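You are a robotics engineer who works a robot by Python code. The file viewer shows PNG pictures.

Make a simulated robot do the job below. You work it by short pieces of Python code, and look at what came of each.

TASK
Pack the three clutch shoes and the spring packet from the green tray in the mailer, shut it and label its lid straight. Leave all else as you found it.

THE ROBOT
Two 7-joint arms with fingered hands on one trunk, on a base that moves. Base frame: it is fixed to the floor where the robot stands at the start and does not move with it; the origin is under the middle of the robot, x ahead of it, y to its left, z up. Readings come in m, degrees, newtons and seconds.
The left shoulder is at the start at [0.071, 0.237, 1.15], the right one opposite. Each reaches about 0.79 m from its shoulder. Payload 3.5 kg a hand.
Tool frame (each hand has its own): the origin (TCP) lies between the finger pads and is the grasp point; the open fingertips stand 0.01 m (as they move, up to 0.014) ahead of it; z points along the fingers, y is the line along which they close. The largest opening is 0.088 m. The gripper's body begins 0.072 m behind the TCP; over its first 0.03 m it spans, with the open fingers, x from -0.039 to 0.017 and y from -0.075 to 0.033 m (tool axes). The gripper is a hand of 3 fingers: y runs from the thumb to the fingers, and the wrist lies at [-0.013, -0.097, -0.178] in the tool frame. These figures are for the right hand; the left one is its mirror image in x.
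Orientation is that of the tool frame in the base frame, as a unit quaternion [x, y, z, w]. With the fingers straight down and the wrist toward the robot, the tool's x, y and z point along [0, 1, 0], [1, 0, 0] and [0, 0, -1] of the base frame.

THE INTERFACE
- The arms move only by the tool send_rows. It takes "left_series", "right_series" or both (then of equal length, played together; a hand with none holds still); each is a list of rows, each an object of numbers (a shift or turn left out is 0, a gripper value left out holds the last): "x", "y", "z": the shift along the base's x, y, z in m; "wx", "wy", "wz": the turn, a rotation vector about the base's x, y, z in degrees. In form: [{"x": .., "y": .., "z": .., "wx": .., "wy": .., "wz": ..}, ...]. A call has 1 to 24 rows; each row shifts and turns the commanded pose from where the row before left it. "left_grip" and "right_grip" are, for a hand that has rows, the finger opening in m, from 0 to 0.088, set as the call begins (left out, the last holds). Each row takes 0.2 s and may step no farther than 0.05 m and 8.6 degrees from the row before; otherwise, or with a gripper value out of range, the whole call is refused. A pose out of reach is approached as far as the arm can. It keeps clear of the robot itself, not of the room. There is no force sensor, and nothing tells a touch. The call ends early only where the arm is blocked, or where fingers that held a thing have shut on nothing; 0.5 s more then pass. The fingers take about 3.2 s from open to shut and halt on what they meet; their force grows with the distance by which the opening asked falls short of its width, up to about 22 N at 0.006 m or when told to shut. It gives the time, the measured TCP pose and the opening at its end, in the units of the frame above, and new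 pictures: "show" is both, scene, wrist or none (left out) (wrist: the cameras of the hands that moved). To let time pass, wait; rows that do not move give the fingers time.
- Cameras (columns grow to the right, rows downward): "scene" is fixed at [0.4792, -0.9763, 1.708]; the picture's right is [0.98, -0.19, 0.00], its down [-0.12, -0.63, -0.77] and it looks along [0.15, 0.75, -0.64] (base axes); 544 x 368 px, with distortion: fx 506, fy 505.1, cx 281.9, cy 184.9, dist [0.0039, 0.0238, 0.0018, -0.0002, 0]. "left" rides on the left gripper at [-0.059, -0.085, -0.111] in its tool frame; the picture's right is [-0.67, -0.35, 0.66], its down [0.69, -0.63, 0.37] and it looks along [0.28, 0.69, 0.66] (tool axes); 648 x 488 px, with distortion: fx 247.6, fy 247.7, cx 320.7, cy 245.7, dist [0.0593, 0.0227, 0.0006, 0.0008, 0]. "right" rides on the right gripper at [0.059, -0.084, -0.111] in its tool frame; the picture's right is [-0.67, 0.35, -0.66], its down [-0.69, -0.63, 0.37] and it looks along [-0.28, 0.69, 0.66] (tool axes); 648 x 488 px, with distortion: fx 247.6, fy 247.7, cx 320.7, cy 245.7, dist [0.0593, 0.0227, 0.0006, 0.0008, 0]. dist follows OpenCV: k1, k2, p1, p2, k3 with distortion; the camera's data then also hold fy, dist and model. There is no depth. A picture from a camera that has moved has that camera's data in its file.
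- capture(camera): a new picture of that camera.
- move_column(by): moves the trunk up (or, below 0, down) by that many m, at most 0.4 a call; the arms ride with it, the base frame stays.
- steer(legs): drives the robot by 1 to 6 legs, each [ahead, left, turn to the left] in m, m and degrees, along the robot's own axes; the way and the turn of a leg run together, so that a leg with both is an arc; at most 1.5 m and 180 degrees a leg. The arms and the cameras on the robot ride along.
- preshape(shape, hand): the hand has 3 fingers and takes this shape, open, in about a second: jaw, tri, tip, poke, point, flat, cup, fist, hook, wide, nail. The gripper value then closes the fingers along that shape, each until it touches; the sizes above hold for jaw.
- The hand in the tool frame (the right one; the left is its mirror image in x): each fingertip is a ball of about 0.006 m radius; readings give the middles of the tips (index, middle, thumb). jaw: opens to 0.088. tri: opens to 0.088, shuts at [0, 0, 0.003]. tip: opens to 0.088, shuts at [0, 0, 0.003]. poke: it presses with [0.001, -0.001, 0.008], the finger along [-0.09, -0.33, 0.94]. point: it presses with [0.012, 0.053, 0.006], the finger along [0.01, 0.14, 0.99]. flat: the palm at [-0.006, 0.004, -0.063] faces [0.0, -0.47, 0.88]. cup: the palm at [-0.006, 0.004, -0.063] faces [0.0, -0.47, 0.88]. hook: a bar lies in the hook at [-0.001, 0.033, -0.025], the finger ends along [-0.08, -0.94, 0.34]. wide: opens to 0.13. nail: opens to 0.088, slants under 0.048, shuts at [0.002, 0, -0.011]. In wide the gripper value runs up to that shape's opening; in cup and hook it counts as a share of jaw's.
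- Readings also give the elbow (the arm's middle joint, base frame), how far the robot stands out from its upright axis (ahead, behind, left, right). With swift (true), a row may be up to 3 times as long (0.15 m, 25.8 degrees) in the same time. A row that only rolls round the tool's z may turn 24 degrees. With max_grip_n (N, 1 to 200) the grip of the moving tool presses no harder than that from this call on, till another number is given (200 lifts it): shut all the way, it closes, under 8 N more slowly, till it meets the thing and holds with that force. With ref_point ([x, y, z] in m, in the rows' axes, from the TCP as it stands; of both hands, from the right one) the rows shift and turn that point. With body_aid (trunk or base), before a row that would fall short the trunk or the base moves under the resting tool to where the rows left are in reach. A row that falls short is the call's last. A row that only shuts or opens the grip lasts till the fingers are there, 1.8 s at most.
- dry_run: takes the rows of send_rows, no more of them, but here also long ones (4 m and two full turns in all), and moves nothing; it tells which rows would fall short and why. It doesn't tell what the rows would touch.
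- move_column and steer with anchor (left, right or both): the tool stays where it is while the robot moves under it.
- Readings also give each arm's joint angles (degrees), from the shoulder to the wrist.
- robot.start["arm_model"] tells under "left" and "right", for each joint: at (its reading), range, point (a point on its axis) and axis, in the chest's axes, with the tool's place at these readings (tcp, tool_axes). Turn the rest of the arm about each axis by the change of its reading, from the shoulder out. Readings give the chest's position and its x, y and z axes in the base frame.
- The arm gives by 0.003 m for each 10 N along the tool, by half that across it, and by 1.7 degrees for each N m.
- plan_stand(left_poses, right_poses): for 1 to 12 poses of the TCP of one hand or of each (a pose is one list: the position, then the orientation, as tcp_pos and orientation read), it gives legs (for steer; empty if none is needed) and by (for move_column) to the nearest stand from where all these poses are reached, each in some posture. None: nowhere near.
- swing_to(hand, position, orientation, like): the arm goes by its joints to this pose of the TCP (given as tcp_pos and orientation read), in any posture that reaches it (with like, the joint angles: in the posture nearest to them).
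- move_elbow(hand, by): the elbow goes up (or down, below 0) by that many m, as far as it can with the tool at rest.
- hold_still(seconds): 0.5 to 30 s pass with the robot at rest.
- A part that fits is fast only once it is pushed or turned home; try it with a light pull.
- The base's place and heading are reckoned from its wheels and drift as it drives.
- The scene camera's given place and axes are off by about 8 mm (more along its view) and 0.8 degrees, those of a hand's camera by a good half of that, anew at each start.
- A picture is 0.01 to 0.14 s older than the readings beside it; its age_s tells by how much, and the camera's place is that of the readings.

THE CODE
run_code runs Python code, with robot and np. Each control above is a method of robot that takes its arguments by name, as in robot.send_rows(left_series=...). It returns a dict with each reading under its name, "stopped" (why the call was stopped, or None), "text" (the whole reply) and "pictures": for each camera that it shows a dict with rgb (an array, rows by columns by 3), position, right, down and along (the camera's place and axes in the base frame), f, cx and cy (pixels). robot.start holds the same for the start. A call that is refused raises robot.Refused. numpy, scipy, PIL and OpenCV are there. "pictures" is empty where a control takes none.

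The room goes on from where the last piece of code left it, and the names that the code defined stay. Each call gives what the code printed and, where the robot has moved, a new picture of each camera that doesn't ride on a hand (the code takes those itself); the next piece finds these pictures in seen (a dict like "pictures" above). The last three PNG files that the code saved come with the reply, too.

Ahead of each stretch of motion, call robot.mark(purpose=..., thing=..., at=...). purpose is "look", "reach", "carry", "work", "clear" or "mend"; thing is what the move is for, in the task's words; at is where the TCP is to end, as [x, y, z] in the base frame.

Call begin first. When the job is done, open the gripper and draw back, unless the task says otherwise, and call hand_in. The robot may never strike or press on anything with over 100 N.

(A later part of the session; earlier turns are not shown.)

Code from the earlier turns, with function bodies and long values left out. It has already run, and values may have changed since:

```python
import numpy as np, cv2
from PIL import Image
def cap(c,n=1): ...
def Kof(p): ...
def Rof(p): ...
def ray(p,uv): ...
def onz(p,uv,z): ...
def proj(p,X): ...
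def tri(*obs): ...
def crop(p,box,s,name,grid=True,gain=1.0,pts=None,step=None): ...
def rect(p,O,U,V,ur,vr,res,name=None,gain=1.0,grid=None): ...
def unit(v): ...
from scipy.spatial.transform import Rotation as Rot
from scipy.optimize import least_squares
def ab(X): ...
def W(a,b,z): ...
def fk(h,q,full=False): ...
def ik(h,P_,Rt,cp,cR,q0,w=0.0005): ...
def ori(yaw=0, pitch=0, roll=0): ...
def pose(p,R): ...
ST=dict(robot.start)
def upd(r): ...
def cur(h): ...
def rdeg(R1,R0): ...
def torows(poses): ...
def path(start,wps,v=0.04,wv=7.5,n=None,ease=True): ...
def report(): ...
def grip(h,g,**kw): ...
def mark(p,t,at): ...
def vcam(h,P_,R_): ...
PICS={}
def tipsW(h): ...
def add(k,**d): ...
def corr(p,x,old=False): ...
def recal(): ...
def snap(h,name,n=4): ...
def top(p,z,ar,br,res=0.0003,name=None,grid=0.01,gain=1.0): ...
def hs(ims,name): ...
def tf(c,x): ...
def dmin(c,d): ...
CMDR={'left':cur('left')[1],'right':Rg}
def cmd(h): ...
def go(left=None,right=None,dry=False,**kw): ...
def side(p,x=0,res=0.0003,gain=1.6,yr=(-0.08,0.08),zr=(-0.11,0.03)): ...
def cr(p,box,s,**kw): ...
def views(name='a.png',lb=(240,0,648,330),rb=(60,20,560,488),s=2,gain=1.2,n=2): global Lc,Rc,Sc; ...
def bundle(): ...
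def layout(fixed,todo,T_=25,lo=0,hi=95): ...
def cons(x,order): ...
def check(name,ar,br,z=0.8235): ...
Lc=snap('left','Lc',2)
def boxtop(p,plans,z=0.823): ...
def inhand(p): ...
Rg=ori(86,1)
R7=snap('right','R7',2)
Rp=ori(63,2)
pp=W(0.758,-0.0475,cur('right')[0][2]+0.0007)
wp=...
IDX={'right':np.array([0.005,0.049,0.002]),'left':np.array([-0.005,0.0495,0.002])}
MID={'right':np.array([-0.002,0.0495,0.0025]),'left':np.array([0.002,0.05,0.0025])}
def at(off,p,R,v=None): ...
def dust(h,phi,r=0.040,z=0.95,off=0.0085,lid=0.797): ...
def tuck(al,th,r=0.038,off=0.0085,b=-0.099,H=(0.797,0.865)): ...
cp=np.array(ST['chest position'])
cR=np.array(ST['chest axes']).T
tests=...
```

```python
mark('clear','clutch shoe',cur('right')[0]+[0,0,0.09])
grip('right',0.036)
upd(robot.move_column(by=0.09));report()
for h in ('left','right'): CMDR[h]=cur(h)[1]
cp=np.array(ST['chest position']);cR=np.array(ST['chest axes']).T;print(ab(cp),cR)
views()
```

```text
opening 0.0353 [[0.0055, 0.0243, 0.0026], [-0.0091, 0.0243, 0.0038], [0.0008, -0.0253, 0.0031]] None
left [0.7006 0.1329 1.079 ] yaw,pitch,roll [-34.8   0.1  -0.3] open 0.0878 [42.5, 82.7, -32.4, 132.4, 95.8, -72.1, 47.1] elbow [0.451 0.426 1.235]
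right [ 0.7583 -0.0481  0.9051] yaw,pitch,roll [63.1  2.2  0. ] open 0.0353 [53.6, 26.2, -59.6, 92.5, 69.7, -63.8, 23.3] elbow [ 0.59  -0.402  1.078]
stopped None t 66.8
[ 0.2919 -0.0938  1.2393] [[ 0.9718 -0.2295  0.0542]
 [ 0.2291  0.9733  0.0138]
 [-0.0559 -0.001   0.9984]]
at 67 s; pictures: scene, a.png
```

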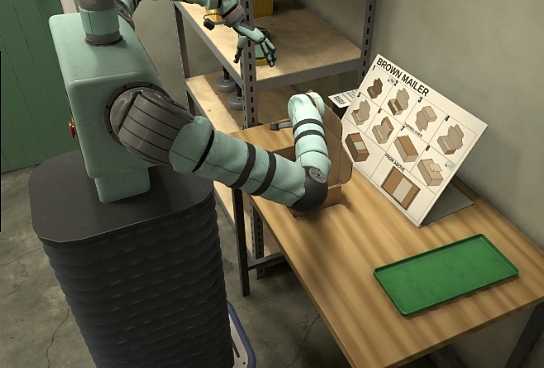

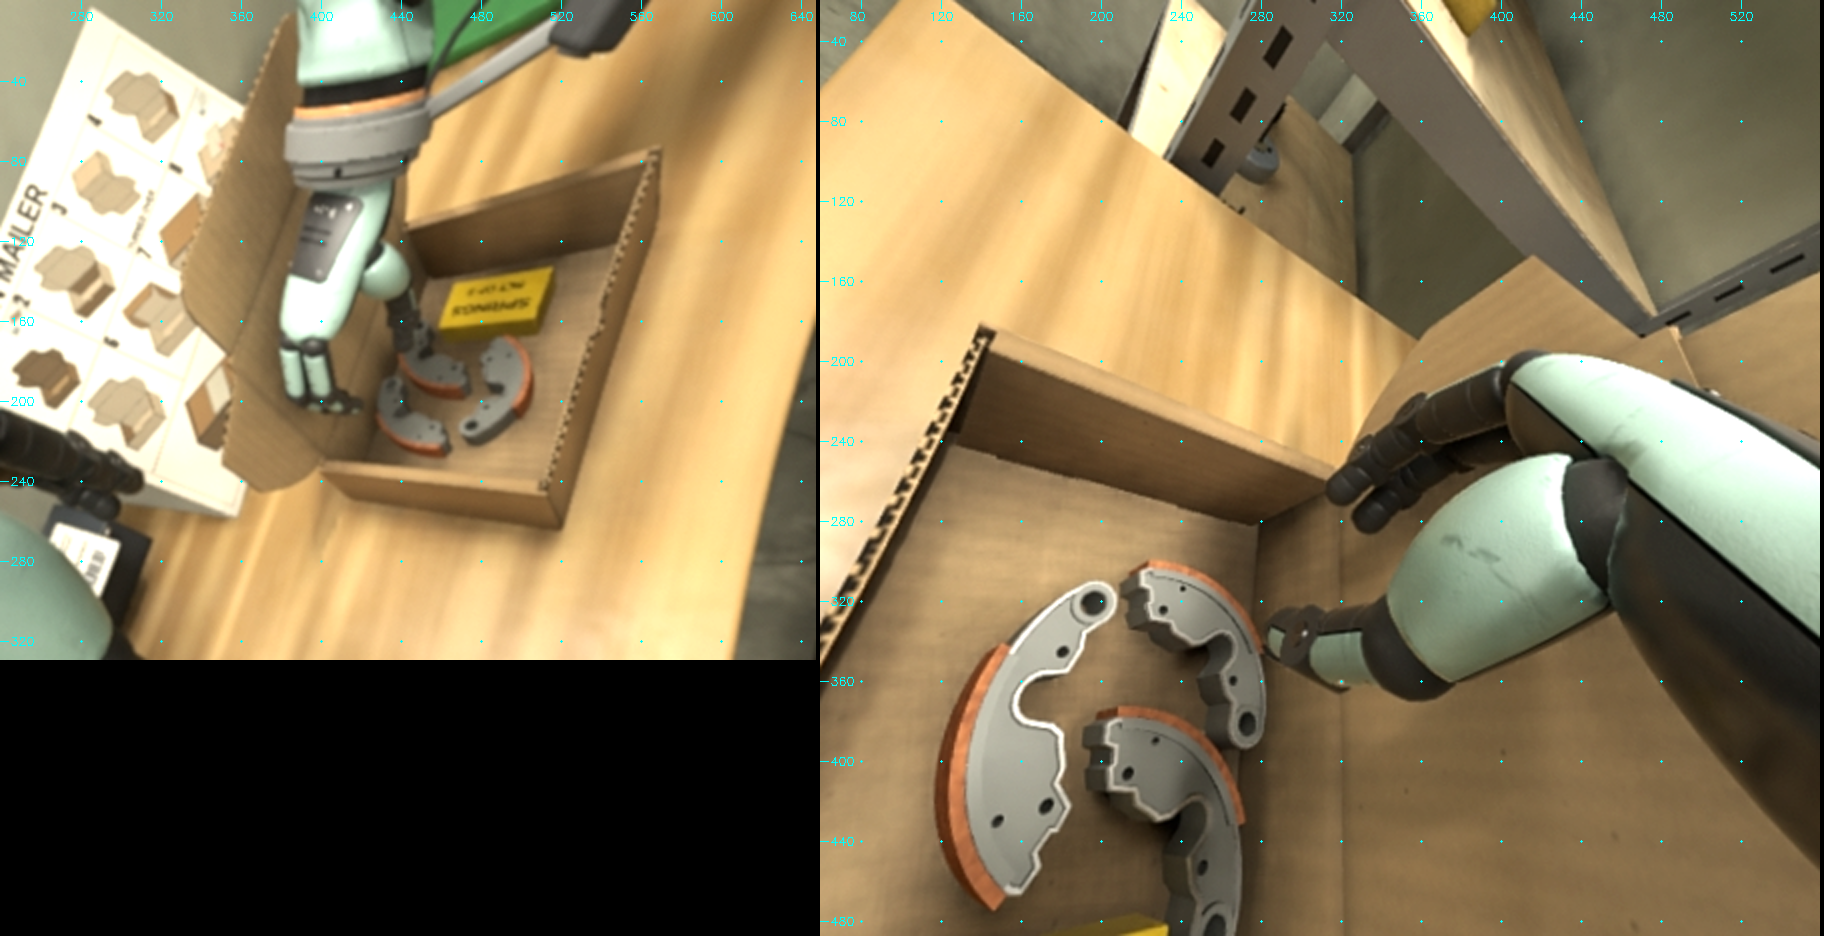

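```python
PICS['L14']=L14=Lc;PICS['R14']=Rc
DP=np.array([(0,0.002),(0.012,0.007),(0.025,0.017),(0.038,0.032),(0.055,0.059),(0.055,0.104),(0,0.122)])
TP=np.array([(-0.007,0),(-0.008,0.035),(-0.014,0.05),(-0.028,0.056),(-0.170,0.056),(-0.184,0.05),(-0.190,0.035),(-0.191,0)])
BOX=np.zeros(3)
def bw(a_,b_,z):
    c,s=np.cos(BOX[2]),np.sin(BOX[2]);da,db=a_-0.732,b_+0.099
    return W(0.732+BOX[0]+c*da-s*db,-0.099+BOX[1]+s*da+c*db,z)
def lidpt(al,h,d,b):
    a1=np.radians(al);return bw(0.7975-h*np.sin(a1)-d*np.cos(a1),b,0.865+h*np.cos(a1)-d*np.sin(a1))
def model(al,th,pl,pr):
    t,l,r=np.radians([th,pl,pr])
    return [[bw(0.664,0.0103,0.864),bw(0.664,-0.208,0.864),bw(0.8,-0.208,0.864),bw(0.8,0.0103,0.864)],
      [lidpt(al,0,0,-0.003),lidpt(al,0.129,0,-0.003),lidpt(al,0.129,0,-0.195),lidpt(al,0,0,-0.195)],
      [lidpt(al,0.129+q*np.cos(t),q*np.sin(t),b) for b,q in TP],
      [lidpt(al,h,q*np.sin(l),-0.003+q*np.cos(l)) for q,h in DP],[lidpt(al,h,q*np.sin(r),-0.195-q*np.cos(r)) for q,h in DP]]
def over(p,st,box,s=2,gain=1.2,step=40):
    im=cr(p,box,s,gain=gain,step=step)
    if st is not None:
      for poly in model(*st):
        poly=np.array(poly+[poly[0]]);X=np.concatenate([np.linspace(a_,b_,8) for a_,b_ in zip(poly[:-1],poly[1:])])
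        ok=((X-p['position'])@p['along'])>0.4*np.linalg.norm(X-p['position'],axis=1)
        uv=((proj(p,X)-box[:2]+.5)*s).clip(-5000,5000).astype(int)
        for i in range(len(uv)-1):
            if ok[i] and ok[i+1]: cv2.line(im,tuple(map(int,uv[i])),tuple(map(int,uv[i+1])),(255,0,255),1)
    return im
def look(st=None,lb=(200,0,648,420),rb=(20,0,480,420),new=True,name='a.png'):
    global Lc,Rc,Sc
    if new: Lc=snap('left','Lc',2);Rc=snap('right','Rc',2);Sc=snap('scene','Sc',4)
    hs([over(Lc,st,lb),over(Rc,st,rb)],name);Image.fromarray(over(Sc,st,(230,60,380,230),5,step=10)).save('s.png')
Rs=ori(25,35);Rl=ori(-12,8)
wr=[(W(0.745,-0.09,0.925),ori(45,18)),at(np.array([-0.009,0.0496,0.003]),W(0.787,-0.135,0.972),Rs)]
wl=[at(IDX['left'],W(0.805,0.055,1.01),ori(-18,6)),at(IDX['left'],W(0.813,0.039,0.95),Rl,0.025)]
go(left=wl,right=wr,dry=True)
look((0,0,0,0))
```

```text
8 rows; every row is in reach
left fingertips at the last pose, as now bent (base frame): [[0.783, 0.221, 0.95], [0.784, 0.235, 0.949], [0.685, 0.224, 0.938]]
right fingertips at the last pose, as now bent (base frame): [[0.772, 0.044, 0.957], [0.781, 0.033, 0.957], [0.743, 0.015, 0.929]]
at 67 s; pictures: scene, a.png, s.png
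```

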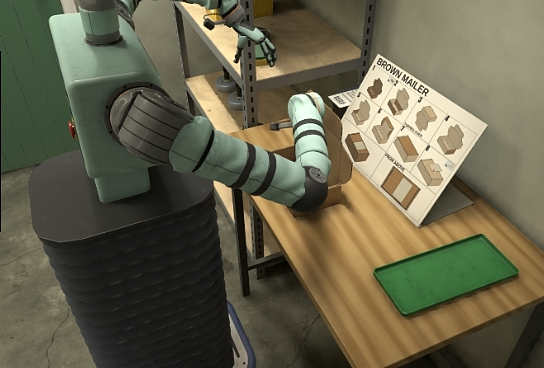

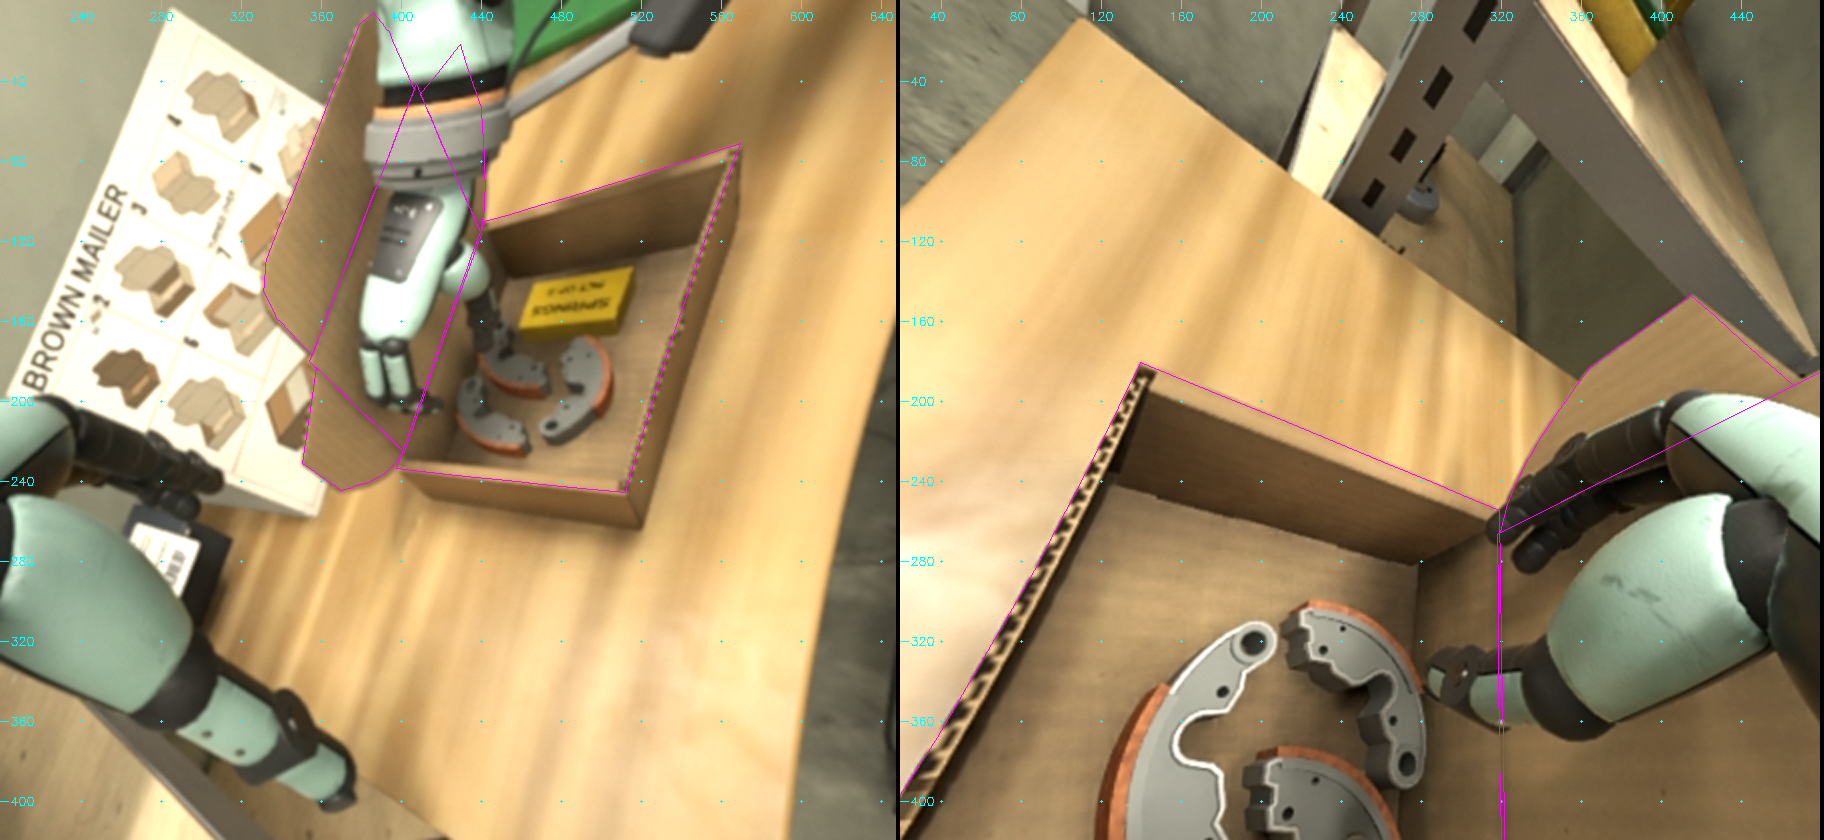

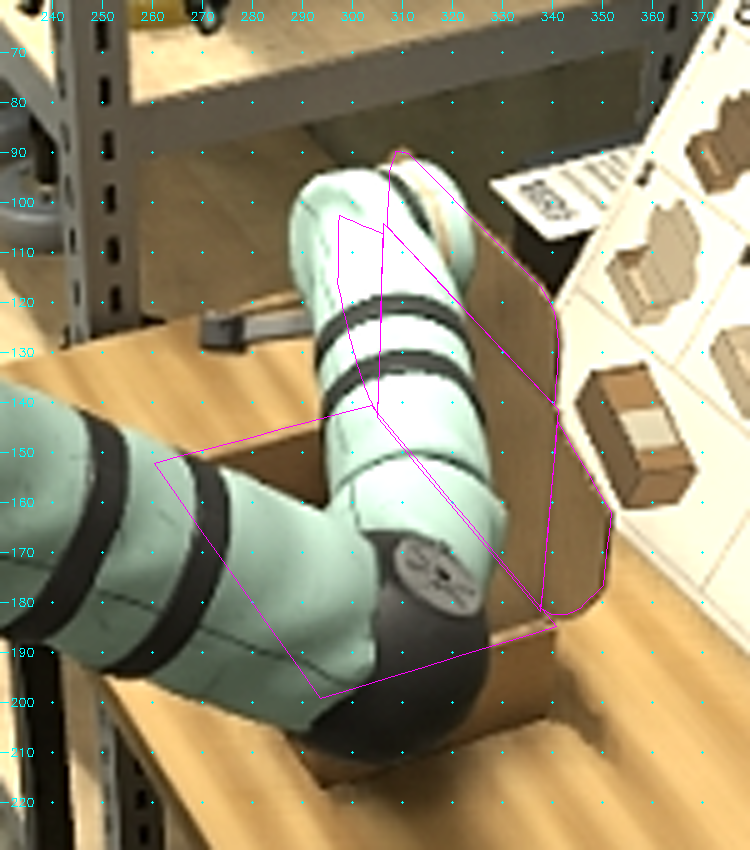

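```python
wr[0]=(W(0.738,-0.09,0.925),ori(45,18))
mark('reach','mailer: left side flap of the lid',wl[-1][0])
go(left=wl,right=wr,right_grip=0.088)
print([ab(t) for t in tipsW('right')],[ab(t) for t in tipsW('left')])
look((0,0,0,0))
def dustwp(h,phis,v=0.012,r=0.04):
    s=-1 if h=='left' else 1
    return [at(IDX[h],dust(h,f,r=r,lid=0.7975),ori(s*(12+f*0.1),8+f*0.06),v) for f in phis]
go(left=dustwp('left',range(0,121,15)),dry=True);
```

```text
left [0.7641 0.0555 0.9456] yaw,pitch,roll [-12.3   7.7   0. ] open 0.0879 [38.3, 50.8, -49.4, 121.5, 47.0, -84.2, 82.5] elbow [0.507 0.346 1.088]
right [ 0.7445 -0.1448  0.9462] yaw,pitch,roll [24.8 34.8  0.2] open 0.0813 [13.3, 27.5, -40.4, 122.3, 3.2, -55.3, 55.2] elbow [ 0.413 -0.453  0.969]
stopped None t 68.9
[array([ 0.7798, -0.1229,  0.9725]), array([ 0.788 , -0.1348,  0.9729]), array([ 0.7077, -0.1612,  0.9165])] [array([0.8117, 0.0397, 0.9504]), array([0.8149, 0.0533, 0.9491]), array([0.7156, 0.0657, 0.9388])]
9 rows; every row is in reach
left fingertips at the last pose, as now bent (base frame): [[0.743, 0.155, 0.95], [0.746, 0.169, 0.949], [0.649, 0.178, 0.925]]
at 70 s; pictures: scene, a.png, s.png
```

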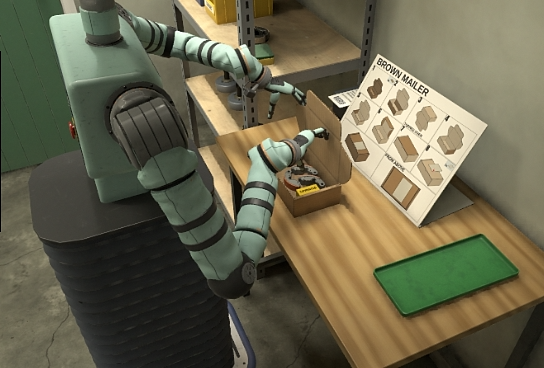

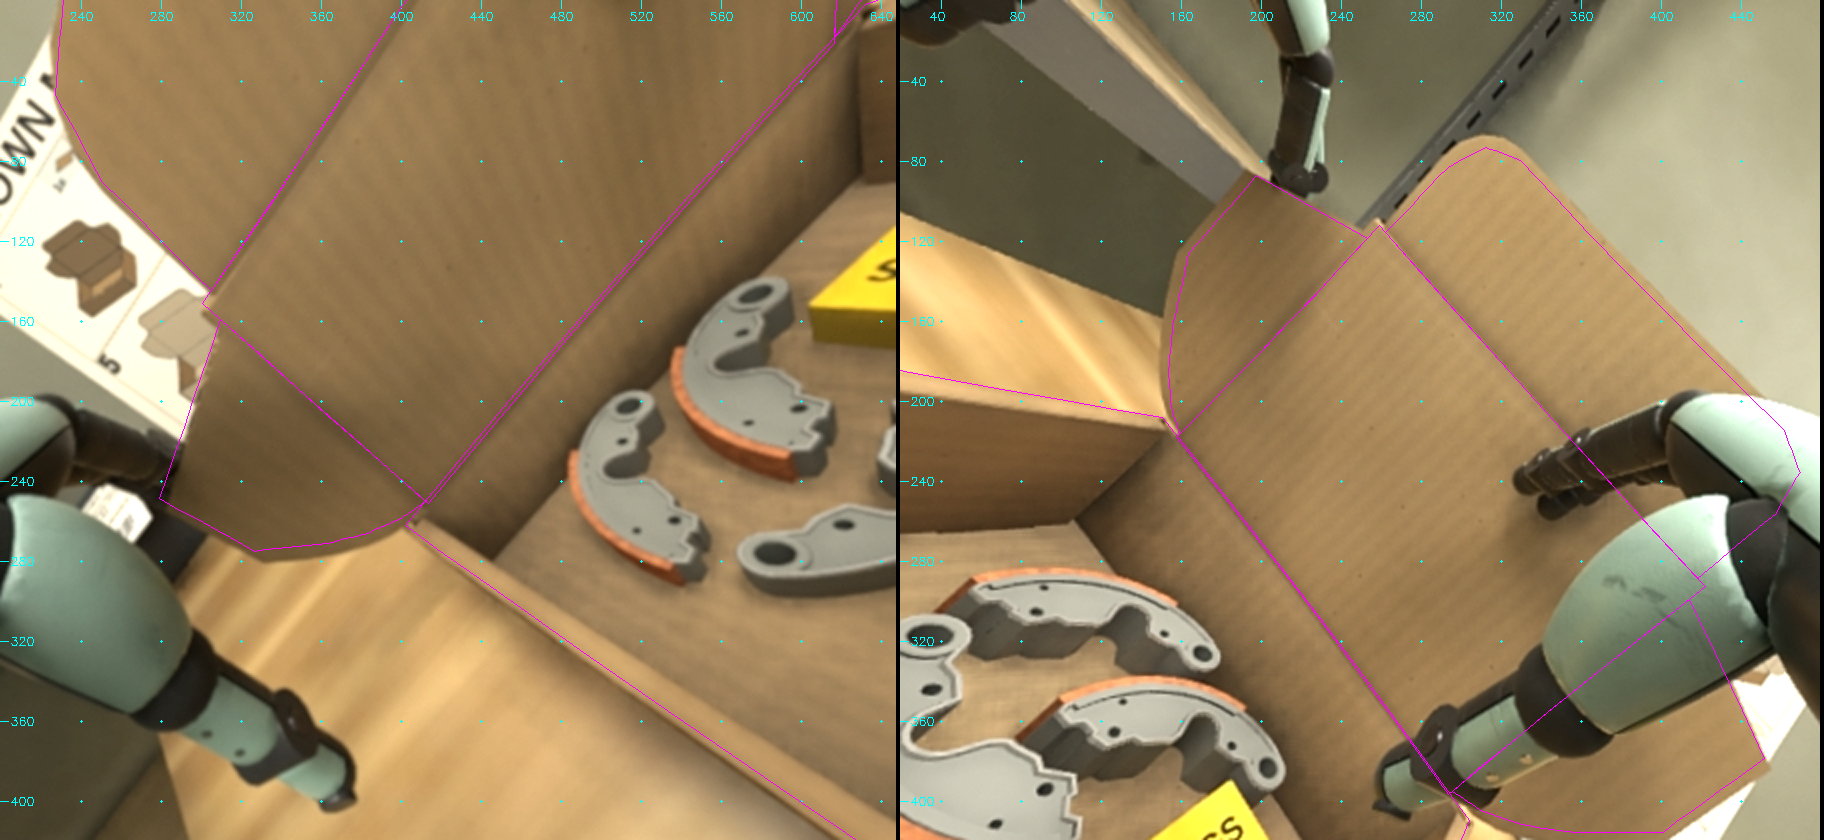

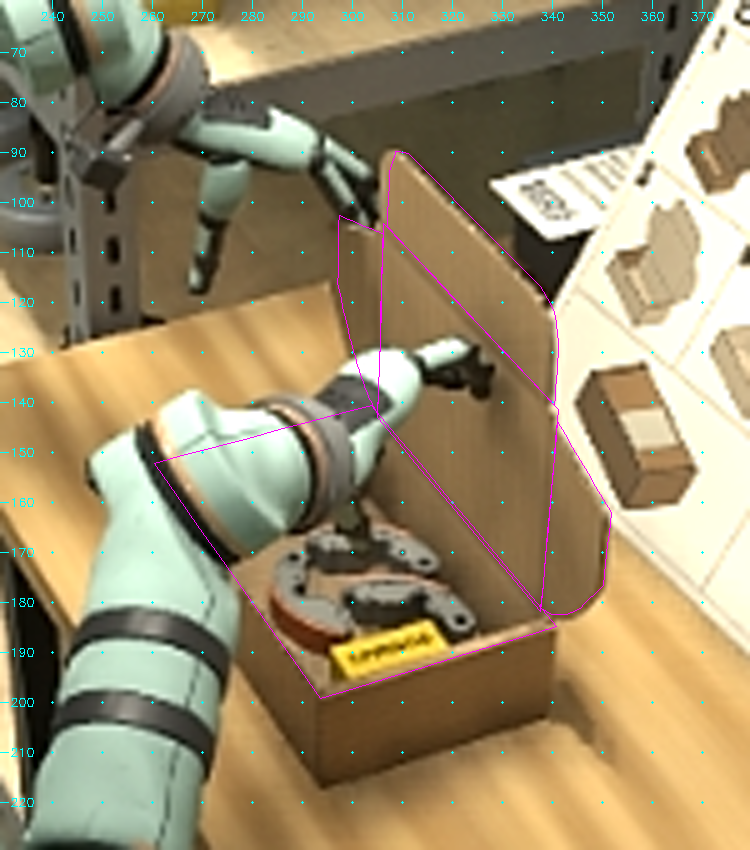

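```python
wl=dustwp('left',range(0,121,15))
mark('work','mailer: left side flap of the lid',wl[-1][0])
go(left=wl)
print([ab(t) for t in tipsW('right')],[ab(t) for t in tipsW('left')],ST['left_fingertips'])
look((0,0,120,0))
```

```text
left [0.7163 0.0086 0.9393] yaw,pitch,roll [-23.7  15.1  -0.1] open 0.0844 [32.1, 49.2, -53.1, 129.4, 32.6, -76.3, 77.5] elbow [0.489 0.344 1.068]
right [ 0.7433 -0.1467  0.9463] yaw,pitch,roll [24.7 34.8  0.1] open 0.0816 [13.3, 27.5, -40.4, 122.3, 3.1, -55.2, 55.1] elbow [ 0.413 -0.454  0.973]
stopped None t 72.6
[array([ 0.7785, -0.1249,  0.9726]), array([ 0.7869, -0.1365,  0.9729]), array([ 0.7065, -0.1629,  0.9166])] [array([ 0.7509, -0.012 ,  0.9456]), array([ 0.7649, -0.0033,  0.9492]), array([0.6719, 0.0276, 0.9262])] [[-0.005, 0.0402, 0.0043], [0.0086, 0.0502, 0.0033], [-0.0004, -0.05, 0.0001]]
at 73 s; pictures: scene, a.png, s.png
```

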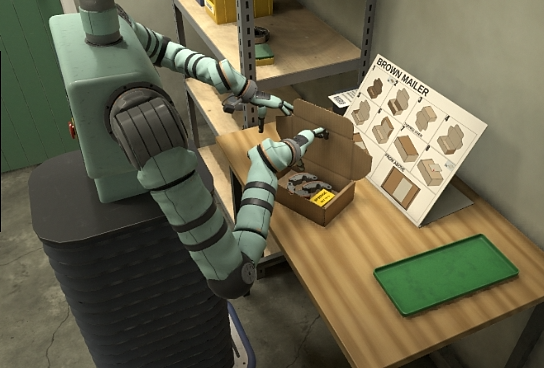

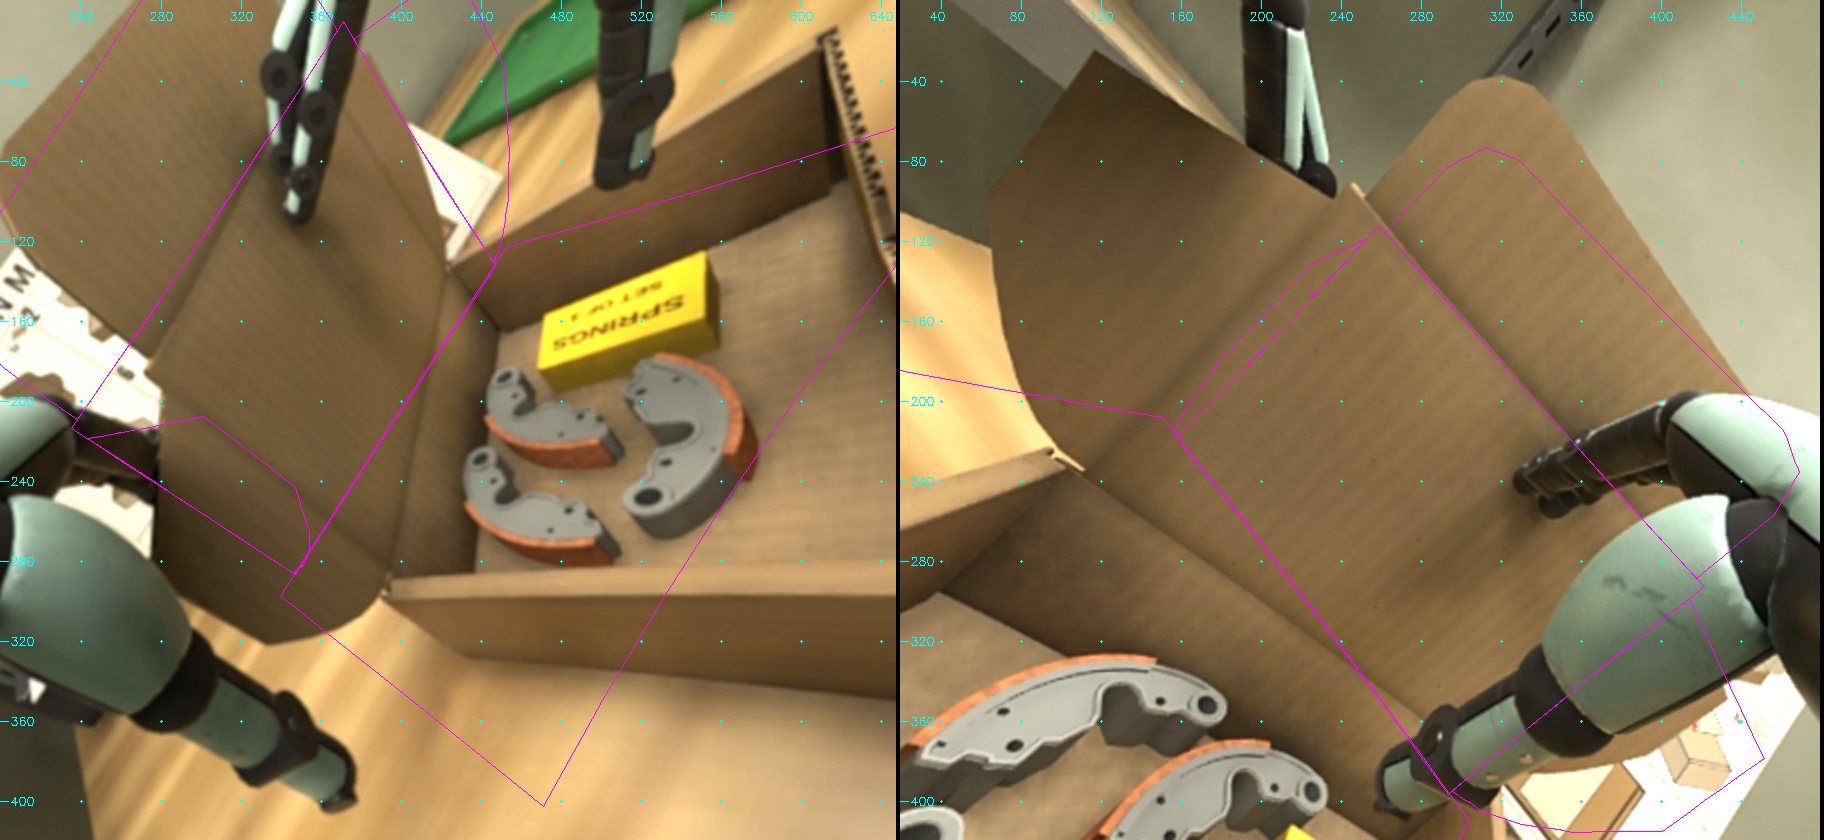

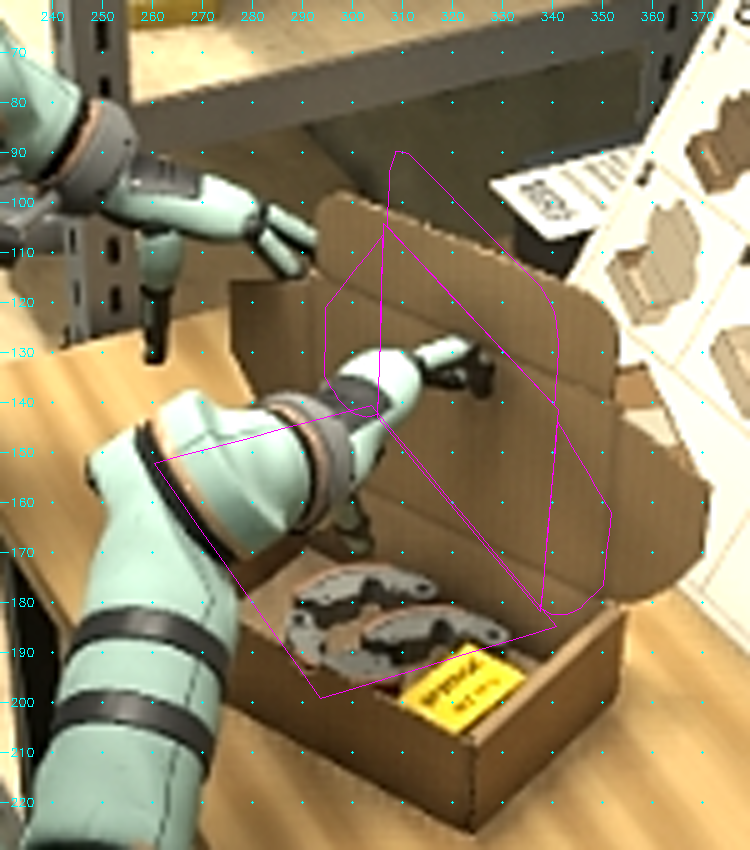

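```python
PICS['L15']=Lc;PICS['R15']=Rc;PICS['S15']=Sc
print([Rc['age_s'],Lc['age_s']])
def feats(st):
    m=model(*st)
    return dict(FL=m[0][0],FR=m[0][1],BR=m[0][2],BL=m[0][3],FRb=m[0][1]-[0,0,0.063],BRb=m[0][2]-[0,0,0.063],FLb=m[0][0]-[0,0,0.063],BLb=m[0][3]-[0,0,0.063],
      lidL=m[1][1],lidR=m[1][2],dL=m[3][5],dL2=m[3][4],dR=m[4][5],dR2=m[4][4],tL=m[2][2],tR=m[2][5])
DP=np.array([(0,0.002),(0.012,0.006),(0.025,0.015),(0.039,0.031),(0.056,0.057),(0.056,0.104),(0,0.122)])
def fit(obs,st,free=(0,1,2,3),box=True):
    x0=np.r_[BOX,st].astype(float);w=np.array([1,1,.1]+[0.001 if i in free else 100 for i in range(4)],float)
    if not box: w[:3]=1e5
    def f(x):
        BOX[:]=x[:3];F=feats(x[3:])
        return np.r_[np.concatenate([proj(p,F[k])[0]-uv for p,k,uv in obs]),(x-x0)*w]
    s=least_squares(f,x0,x_scale=[.001,.001,.01,1,1,1,1],loss='soft_l1',f_scale=2);r=f(s.x)
    print('box shift',BOX[:2],'turn',np.degrees(BOX[2]).round(1),'lid,tuck,L,R',s.x[3:].round(1),'res',np.linalg.norm(r[:-7].reshape(-1,2),axis=1).round(1));return tuple(s.x[3:])
st=fit([(Sc,'FRb',(323.7,226)),(Sc,'FR',(324,208)),(Sc,'BR',(354.5,182)),(Sc,'dR',(371.5,157)),(Sc,'dL',(275.5,115.7)),(Sc,'lidR',(353,140)),
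(Rc,'dL',(116,24.5)),(Rc,'dL2',(63,98)),(Rc,'lidL',(245,91)),(Rc,'BL',(95,224)),(Lc,'BL',(388,298)),(Lc,'BR',(424,129)),(Lc,'FR',(610,16)),(Lc,'lidL',(273,182)),(Lc,'dL2',(333,321))],(0,0,10,0),free=(0,2,3))
look(st,new=False);print(ST['text'])
```

```text
[0.036, 0.026]
box shift [ 0.0013 -0.0436] turn 26.8 lid,tuck,L,R [3.4 0.  3.9 3.5] res [0.7 1.6 1.6 0.3 0.6 0.6 2.6 3.4 3.2 2.3 0.8 4.  2.  1.9 2.1]
clock: 72.6
left_tcp_pos: [0.696, 0.1695, 0.9393]
left_orientation: [0.763, 0.633, 0.083, 0.102]
left_opening: 0.0844
left_shape: jaw
left_fingertips: [[-0.005, 0.0402, 0.0043], [0.0086, 0.0502, 0.0033], [-0.0004, -0.05, 0.0001]]
left_joint angles: [32.1, 49.2, -53.1, 129.4, 32.6, -76.3, 77.5]
left_elbow: [0.3989, 0.4449, 1.0675]
right_tcp_pos: [0.7572, 0.0243, 0.9463]
right_orientation: [0.421, 0.856, 0.269, 0.131]
right_opening: 0.0816
right_shape: jaw
right_fingertips: [[0.0051, 0.0488, 0.0019], [-0.0089, 0.0512, 0.0032], [0.0005, -0.05, 0.0014]]
right_joint angles: [13.3, 27.5, -40.4, 122.3, 3.1, -55.2, 55.1]
right_elbow: [0.505, -0.3494, 0.9729]
left joints allow a turn about the tool's z of: [50.0, -80.0]
trunk travel left (down, up): [-0.314, 0.14]
robot x, y, heading: [0.3153, -0.0212, 13.4]
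stands out: [0.492, 0.262, 0.509, 0.431]
chest position: [0.3055, -0.028, 1.2393]
chest axes: [[0.9718, 0.2292, -0.055], [-0.2295, 0.9733, -0.0004], [0.0534, 0.013, 0.9985]]
at 73 s; pictures: a.png, s.png
```

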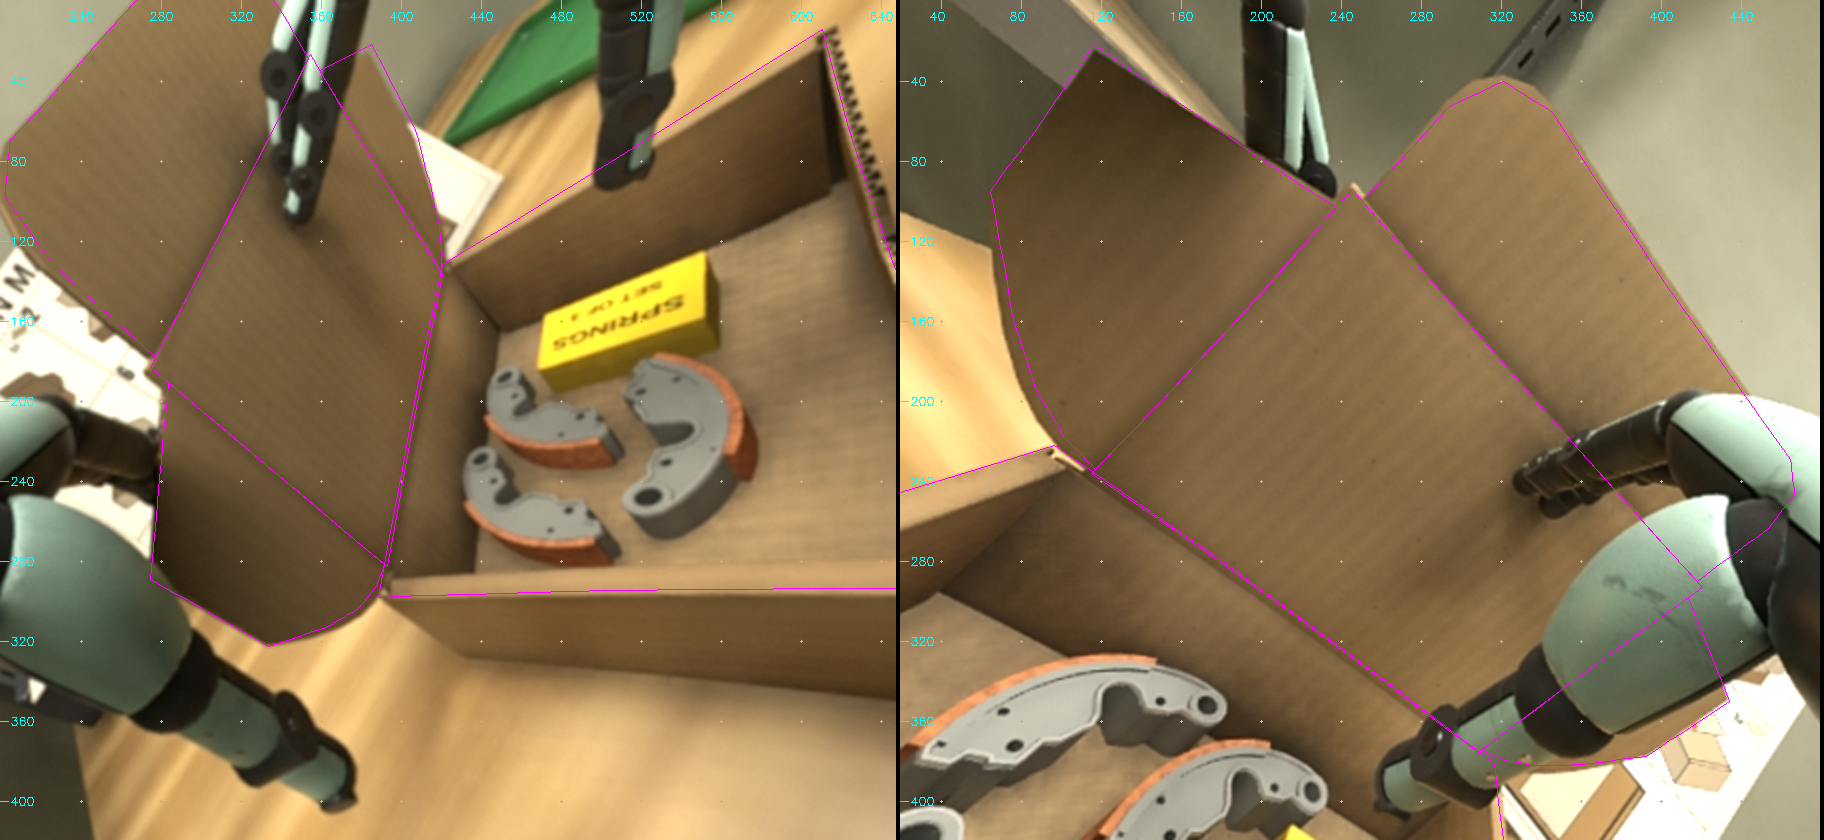

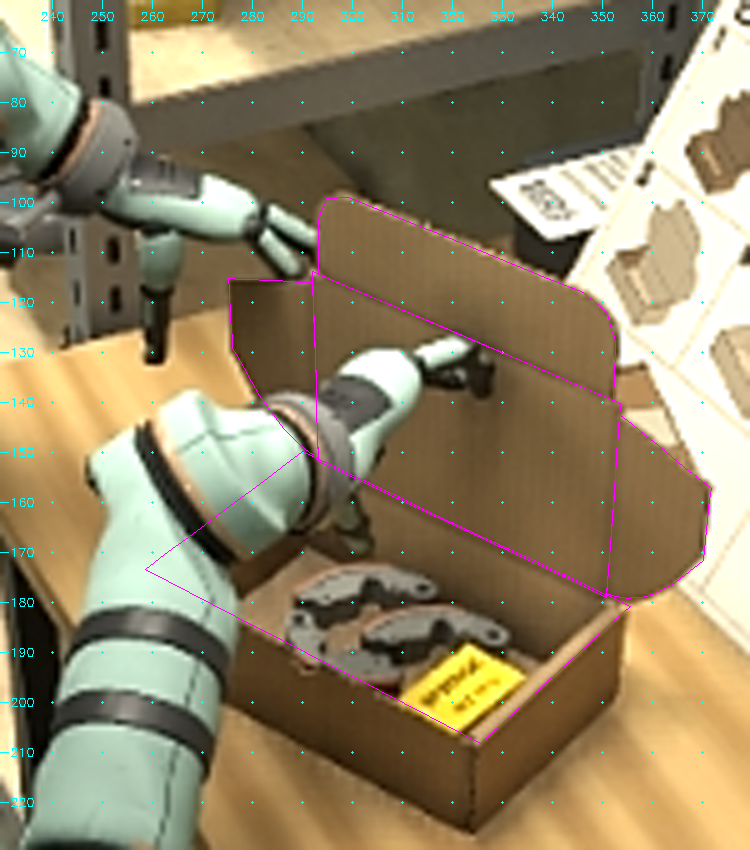

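```python
yb=np.degrees(BOX[2]);al=st[0]
pin=lidpt(al,0.152,0,-0.099);print(ab(pin))
Rq=ori(yb,3)
wr=[at(MID['right'],lidpt(al,0.135,0.028,-0.115),ori(yb,28),0.03),at(MID['right'],lidpt(al,0.198,0.022,-0.105),ori(yb,16)),(lidpt(al,0.212,0.008,-0.099),ori(yb,7)),(lidpt(al,0.19,0.0,-0.099),Rq,0.025),(pin,Rq,0.025)]
fork=lidpt(al,0.088,0.002,0.030);print(ab(fork))
wl=[(fork,ori(5,8),0.02)]
go(right=wr,left=wl,dry=True);
```

```text
[ 0.7836 -0.1172  1.0167]
[ 0.7272 -0.0012  0.9527]
9 rows; every row is in reach
left fingertips at the last pose, as now bent (base frame): [[0.749, 0.17, 0.954], [0.754, 0.186, 0.958], [0.662, 0.147, 0.946]]
right fingertips at the last pose, as now bent (base frame): [[0.823, 0.097, 1.017], [0.834, 0.087, 1.017], [0.752, 0.031, 1.014]]
at 75 s; pictures: scene
```

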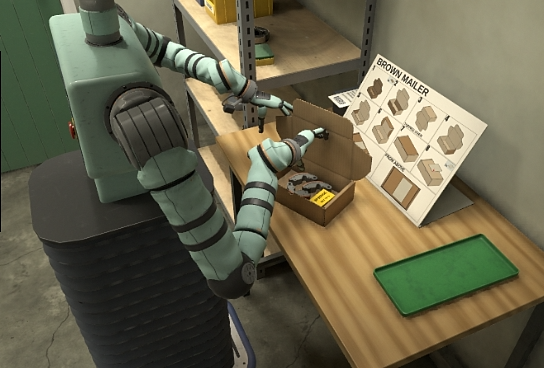

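```python
wl=[(fork,ori(-12,8),0.02)]
mark('mend','mailer lid',pin)
go(right=wr,left=wl,right_grip=0.03,left_grip=0.03)
print([ab(t) for t in tipsW('right')],[ab(t) for t in tipsW('left')],ST['left_fingertips'])
look(st,rb=(20,68,480,488))
```

```text
left [0.7255 0.0002 0.9528] yaw,pitch,roll [-12.1   7.7  -0.1] open 0.0298 [37.4, 40.2, -50.7, 126.9, 46.7, -101.6, 91.6] elbow [0.52  0.301 1.054]
right [ 0.7844 -0.1174  1.0174] yaw,pitch,roll [26.8  3.1 -0.2] open 0.0285 [44.9, 19.1, -32.7, 109.8, 61.8, -111.3, 65.3] elbow [ 0.562 -0.387  1.041]
stopped None t 77.6
[array([ 0.7994, -0.104 ,  1.0155]), array([ 0.8079, -0.1159,  1.014 ]), array([ 0.7658, -0.1265,  1.0138])] [array([ 0.7457, -0.0086,  0.9523]), array([0.7479, 0.0046, 0.9523]), array([0.7065, 0.0046, 0.9486])] [[-0.0044, 0.0213, 0.0034], [0.009, 0.0207, 0.0033], [0.0003, -0.0199, 0.0015]]
at 78 s; pictures: scene, a.png, s.png
```

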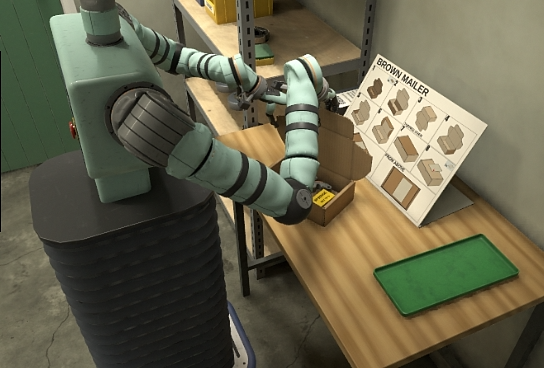

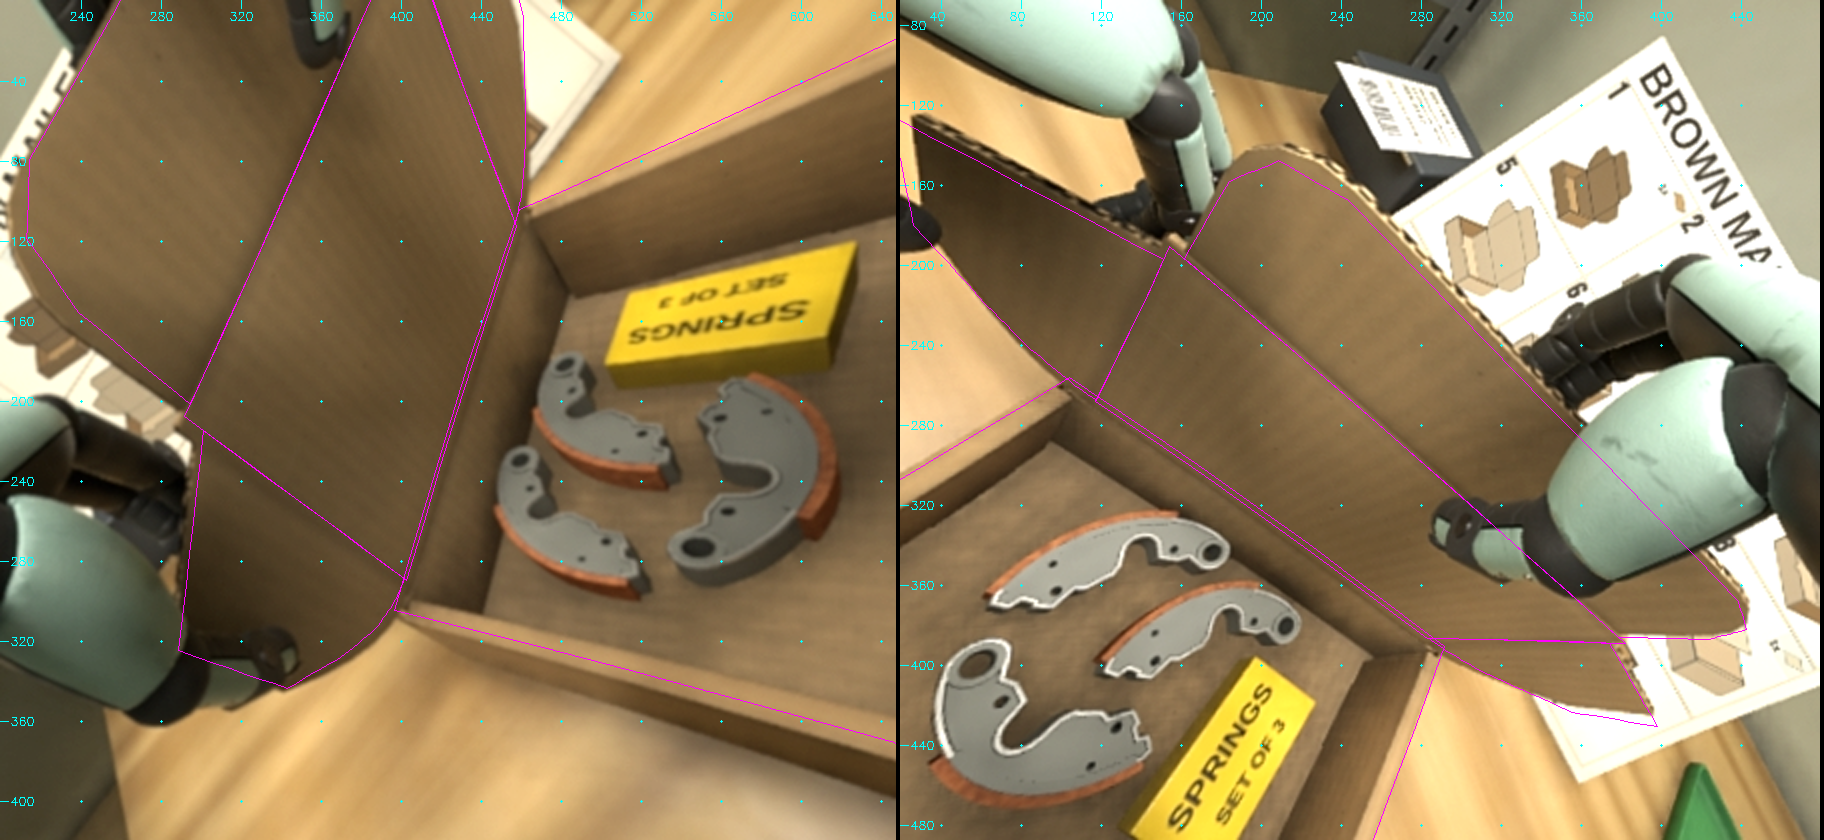

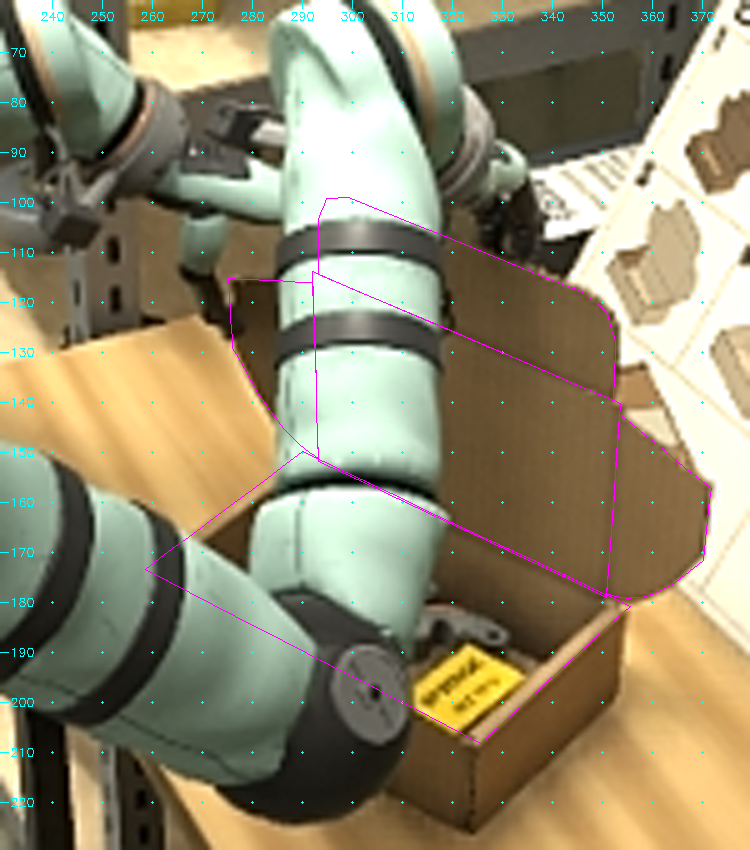

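```python
PICS['R16']=Rc
pin=lidpt(al,0.152,-0.002,-0.099)
go(right=[(pin,Rq)],right_grip=0.0,max_grip_n=200,quiet=True);grip('right',0.0)
B0=BOX.copy();th0=lidpt(al,0.085,0.0085,0.030);THB=np.array([0,-0.0205,0.002])
wl=[];wr=[]
for d in np.linspace(0,-yb,8):
    Rz=Rot.from_euler('z',d,degrees=True).as_matrix();sh_=W(0.002,0.006,0)*(-d/yb)
    wr.append((pin+sh_,Rz@Rq));wl.append(at(THB,pin+sh_+Rz@(th0-pin),ori(-12,8)))
mark('mend','mailer',wl[-1][0])
go(left=wl,right=wr,raw=True)
print(ST['right_fingertips'],ST['left_fingertips'])
BOX[:]=(-0.002,-0.012,0)
look(st,rb=(20,68,480,488))
```

```text
opening 0.0 [[0.0041, 0.0026, 0.0036], [-0.0103, 0.0026, 0.0036], [0.0003, -0.0053, 0.0018]] None
left [0.8005 0.0151 0.9542] yaw,pitch,roll [-12.1   7.7  -0.1] open 0.0302 [43.3, 40.7, -48.0, 112.5, 48.5, -88.4, 80.2] elbow [0.543 0.302 1.074]
right [ 0.7885 -0.1099  1.0156] yaw,pitch,roll [ 0.1  2.8 -0.2] open 0.0 [46.9, 10.7, -36.0, 106.5, 55.0, -132.8, 98.9] elbow [ 0.568 -0.339  1.039]
stopped None t 82.7
[[0.0041, 0.0026, 0.0036], [-0.0118, 0.0035, 0.0035], [-0.0013, -0.0065, 0.0022]] [[-0.0044, 0.0213, 0.0034], [0.009, 0.0207, 0.0033], [-0.0002, -0.0225, 0.0032]]
at 83 s; pictures: scene, a.png, s.png
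```

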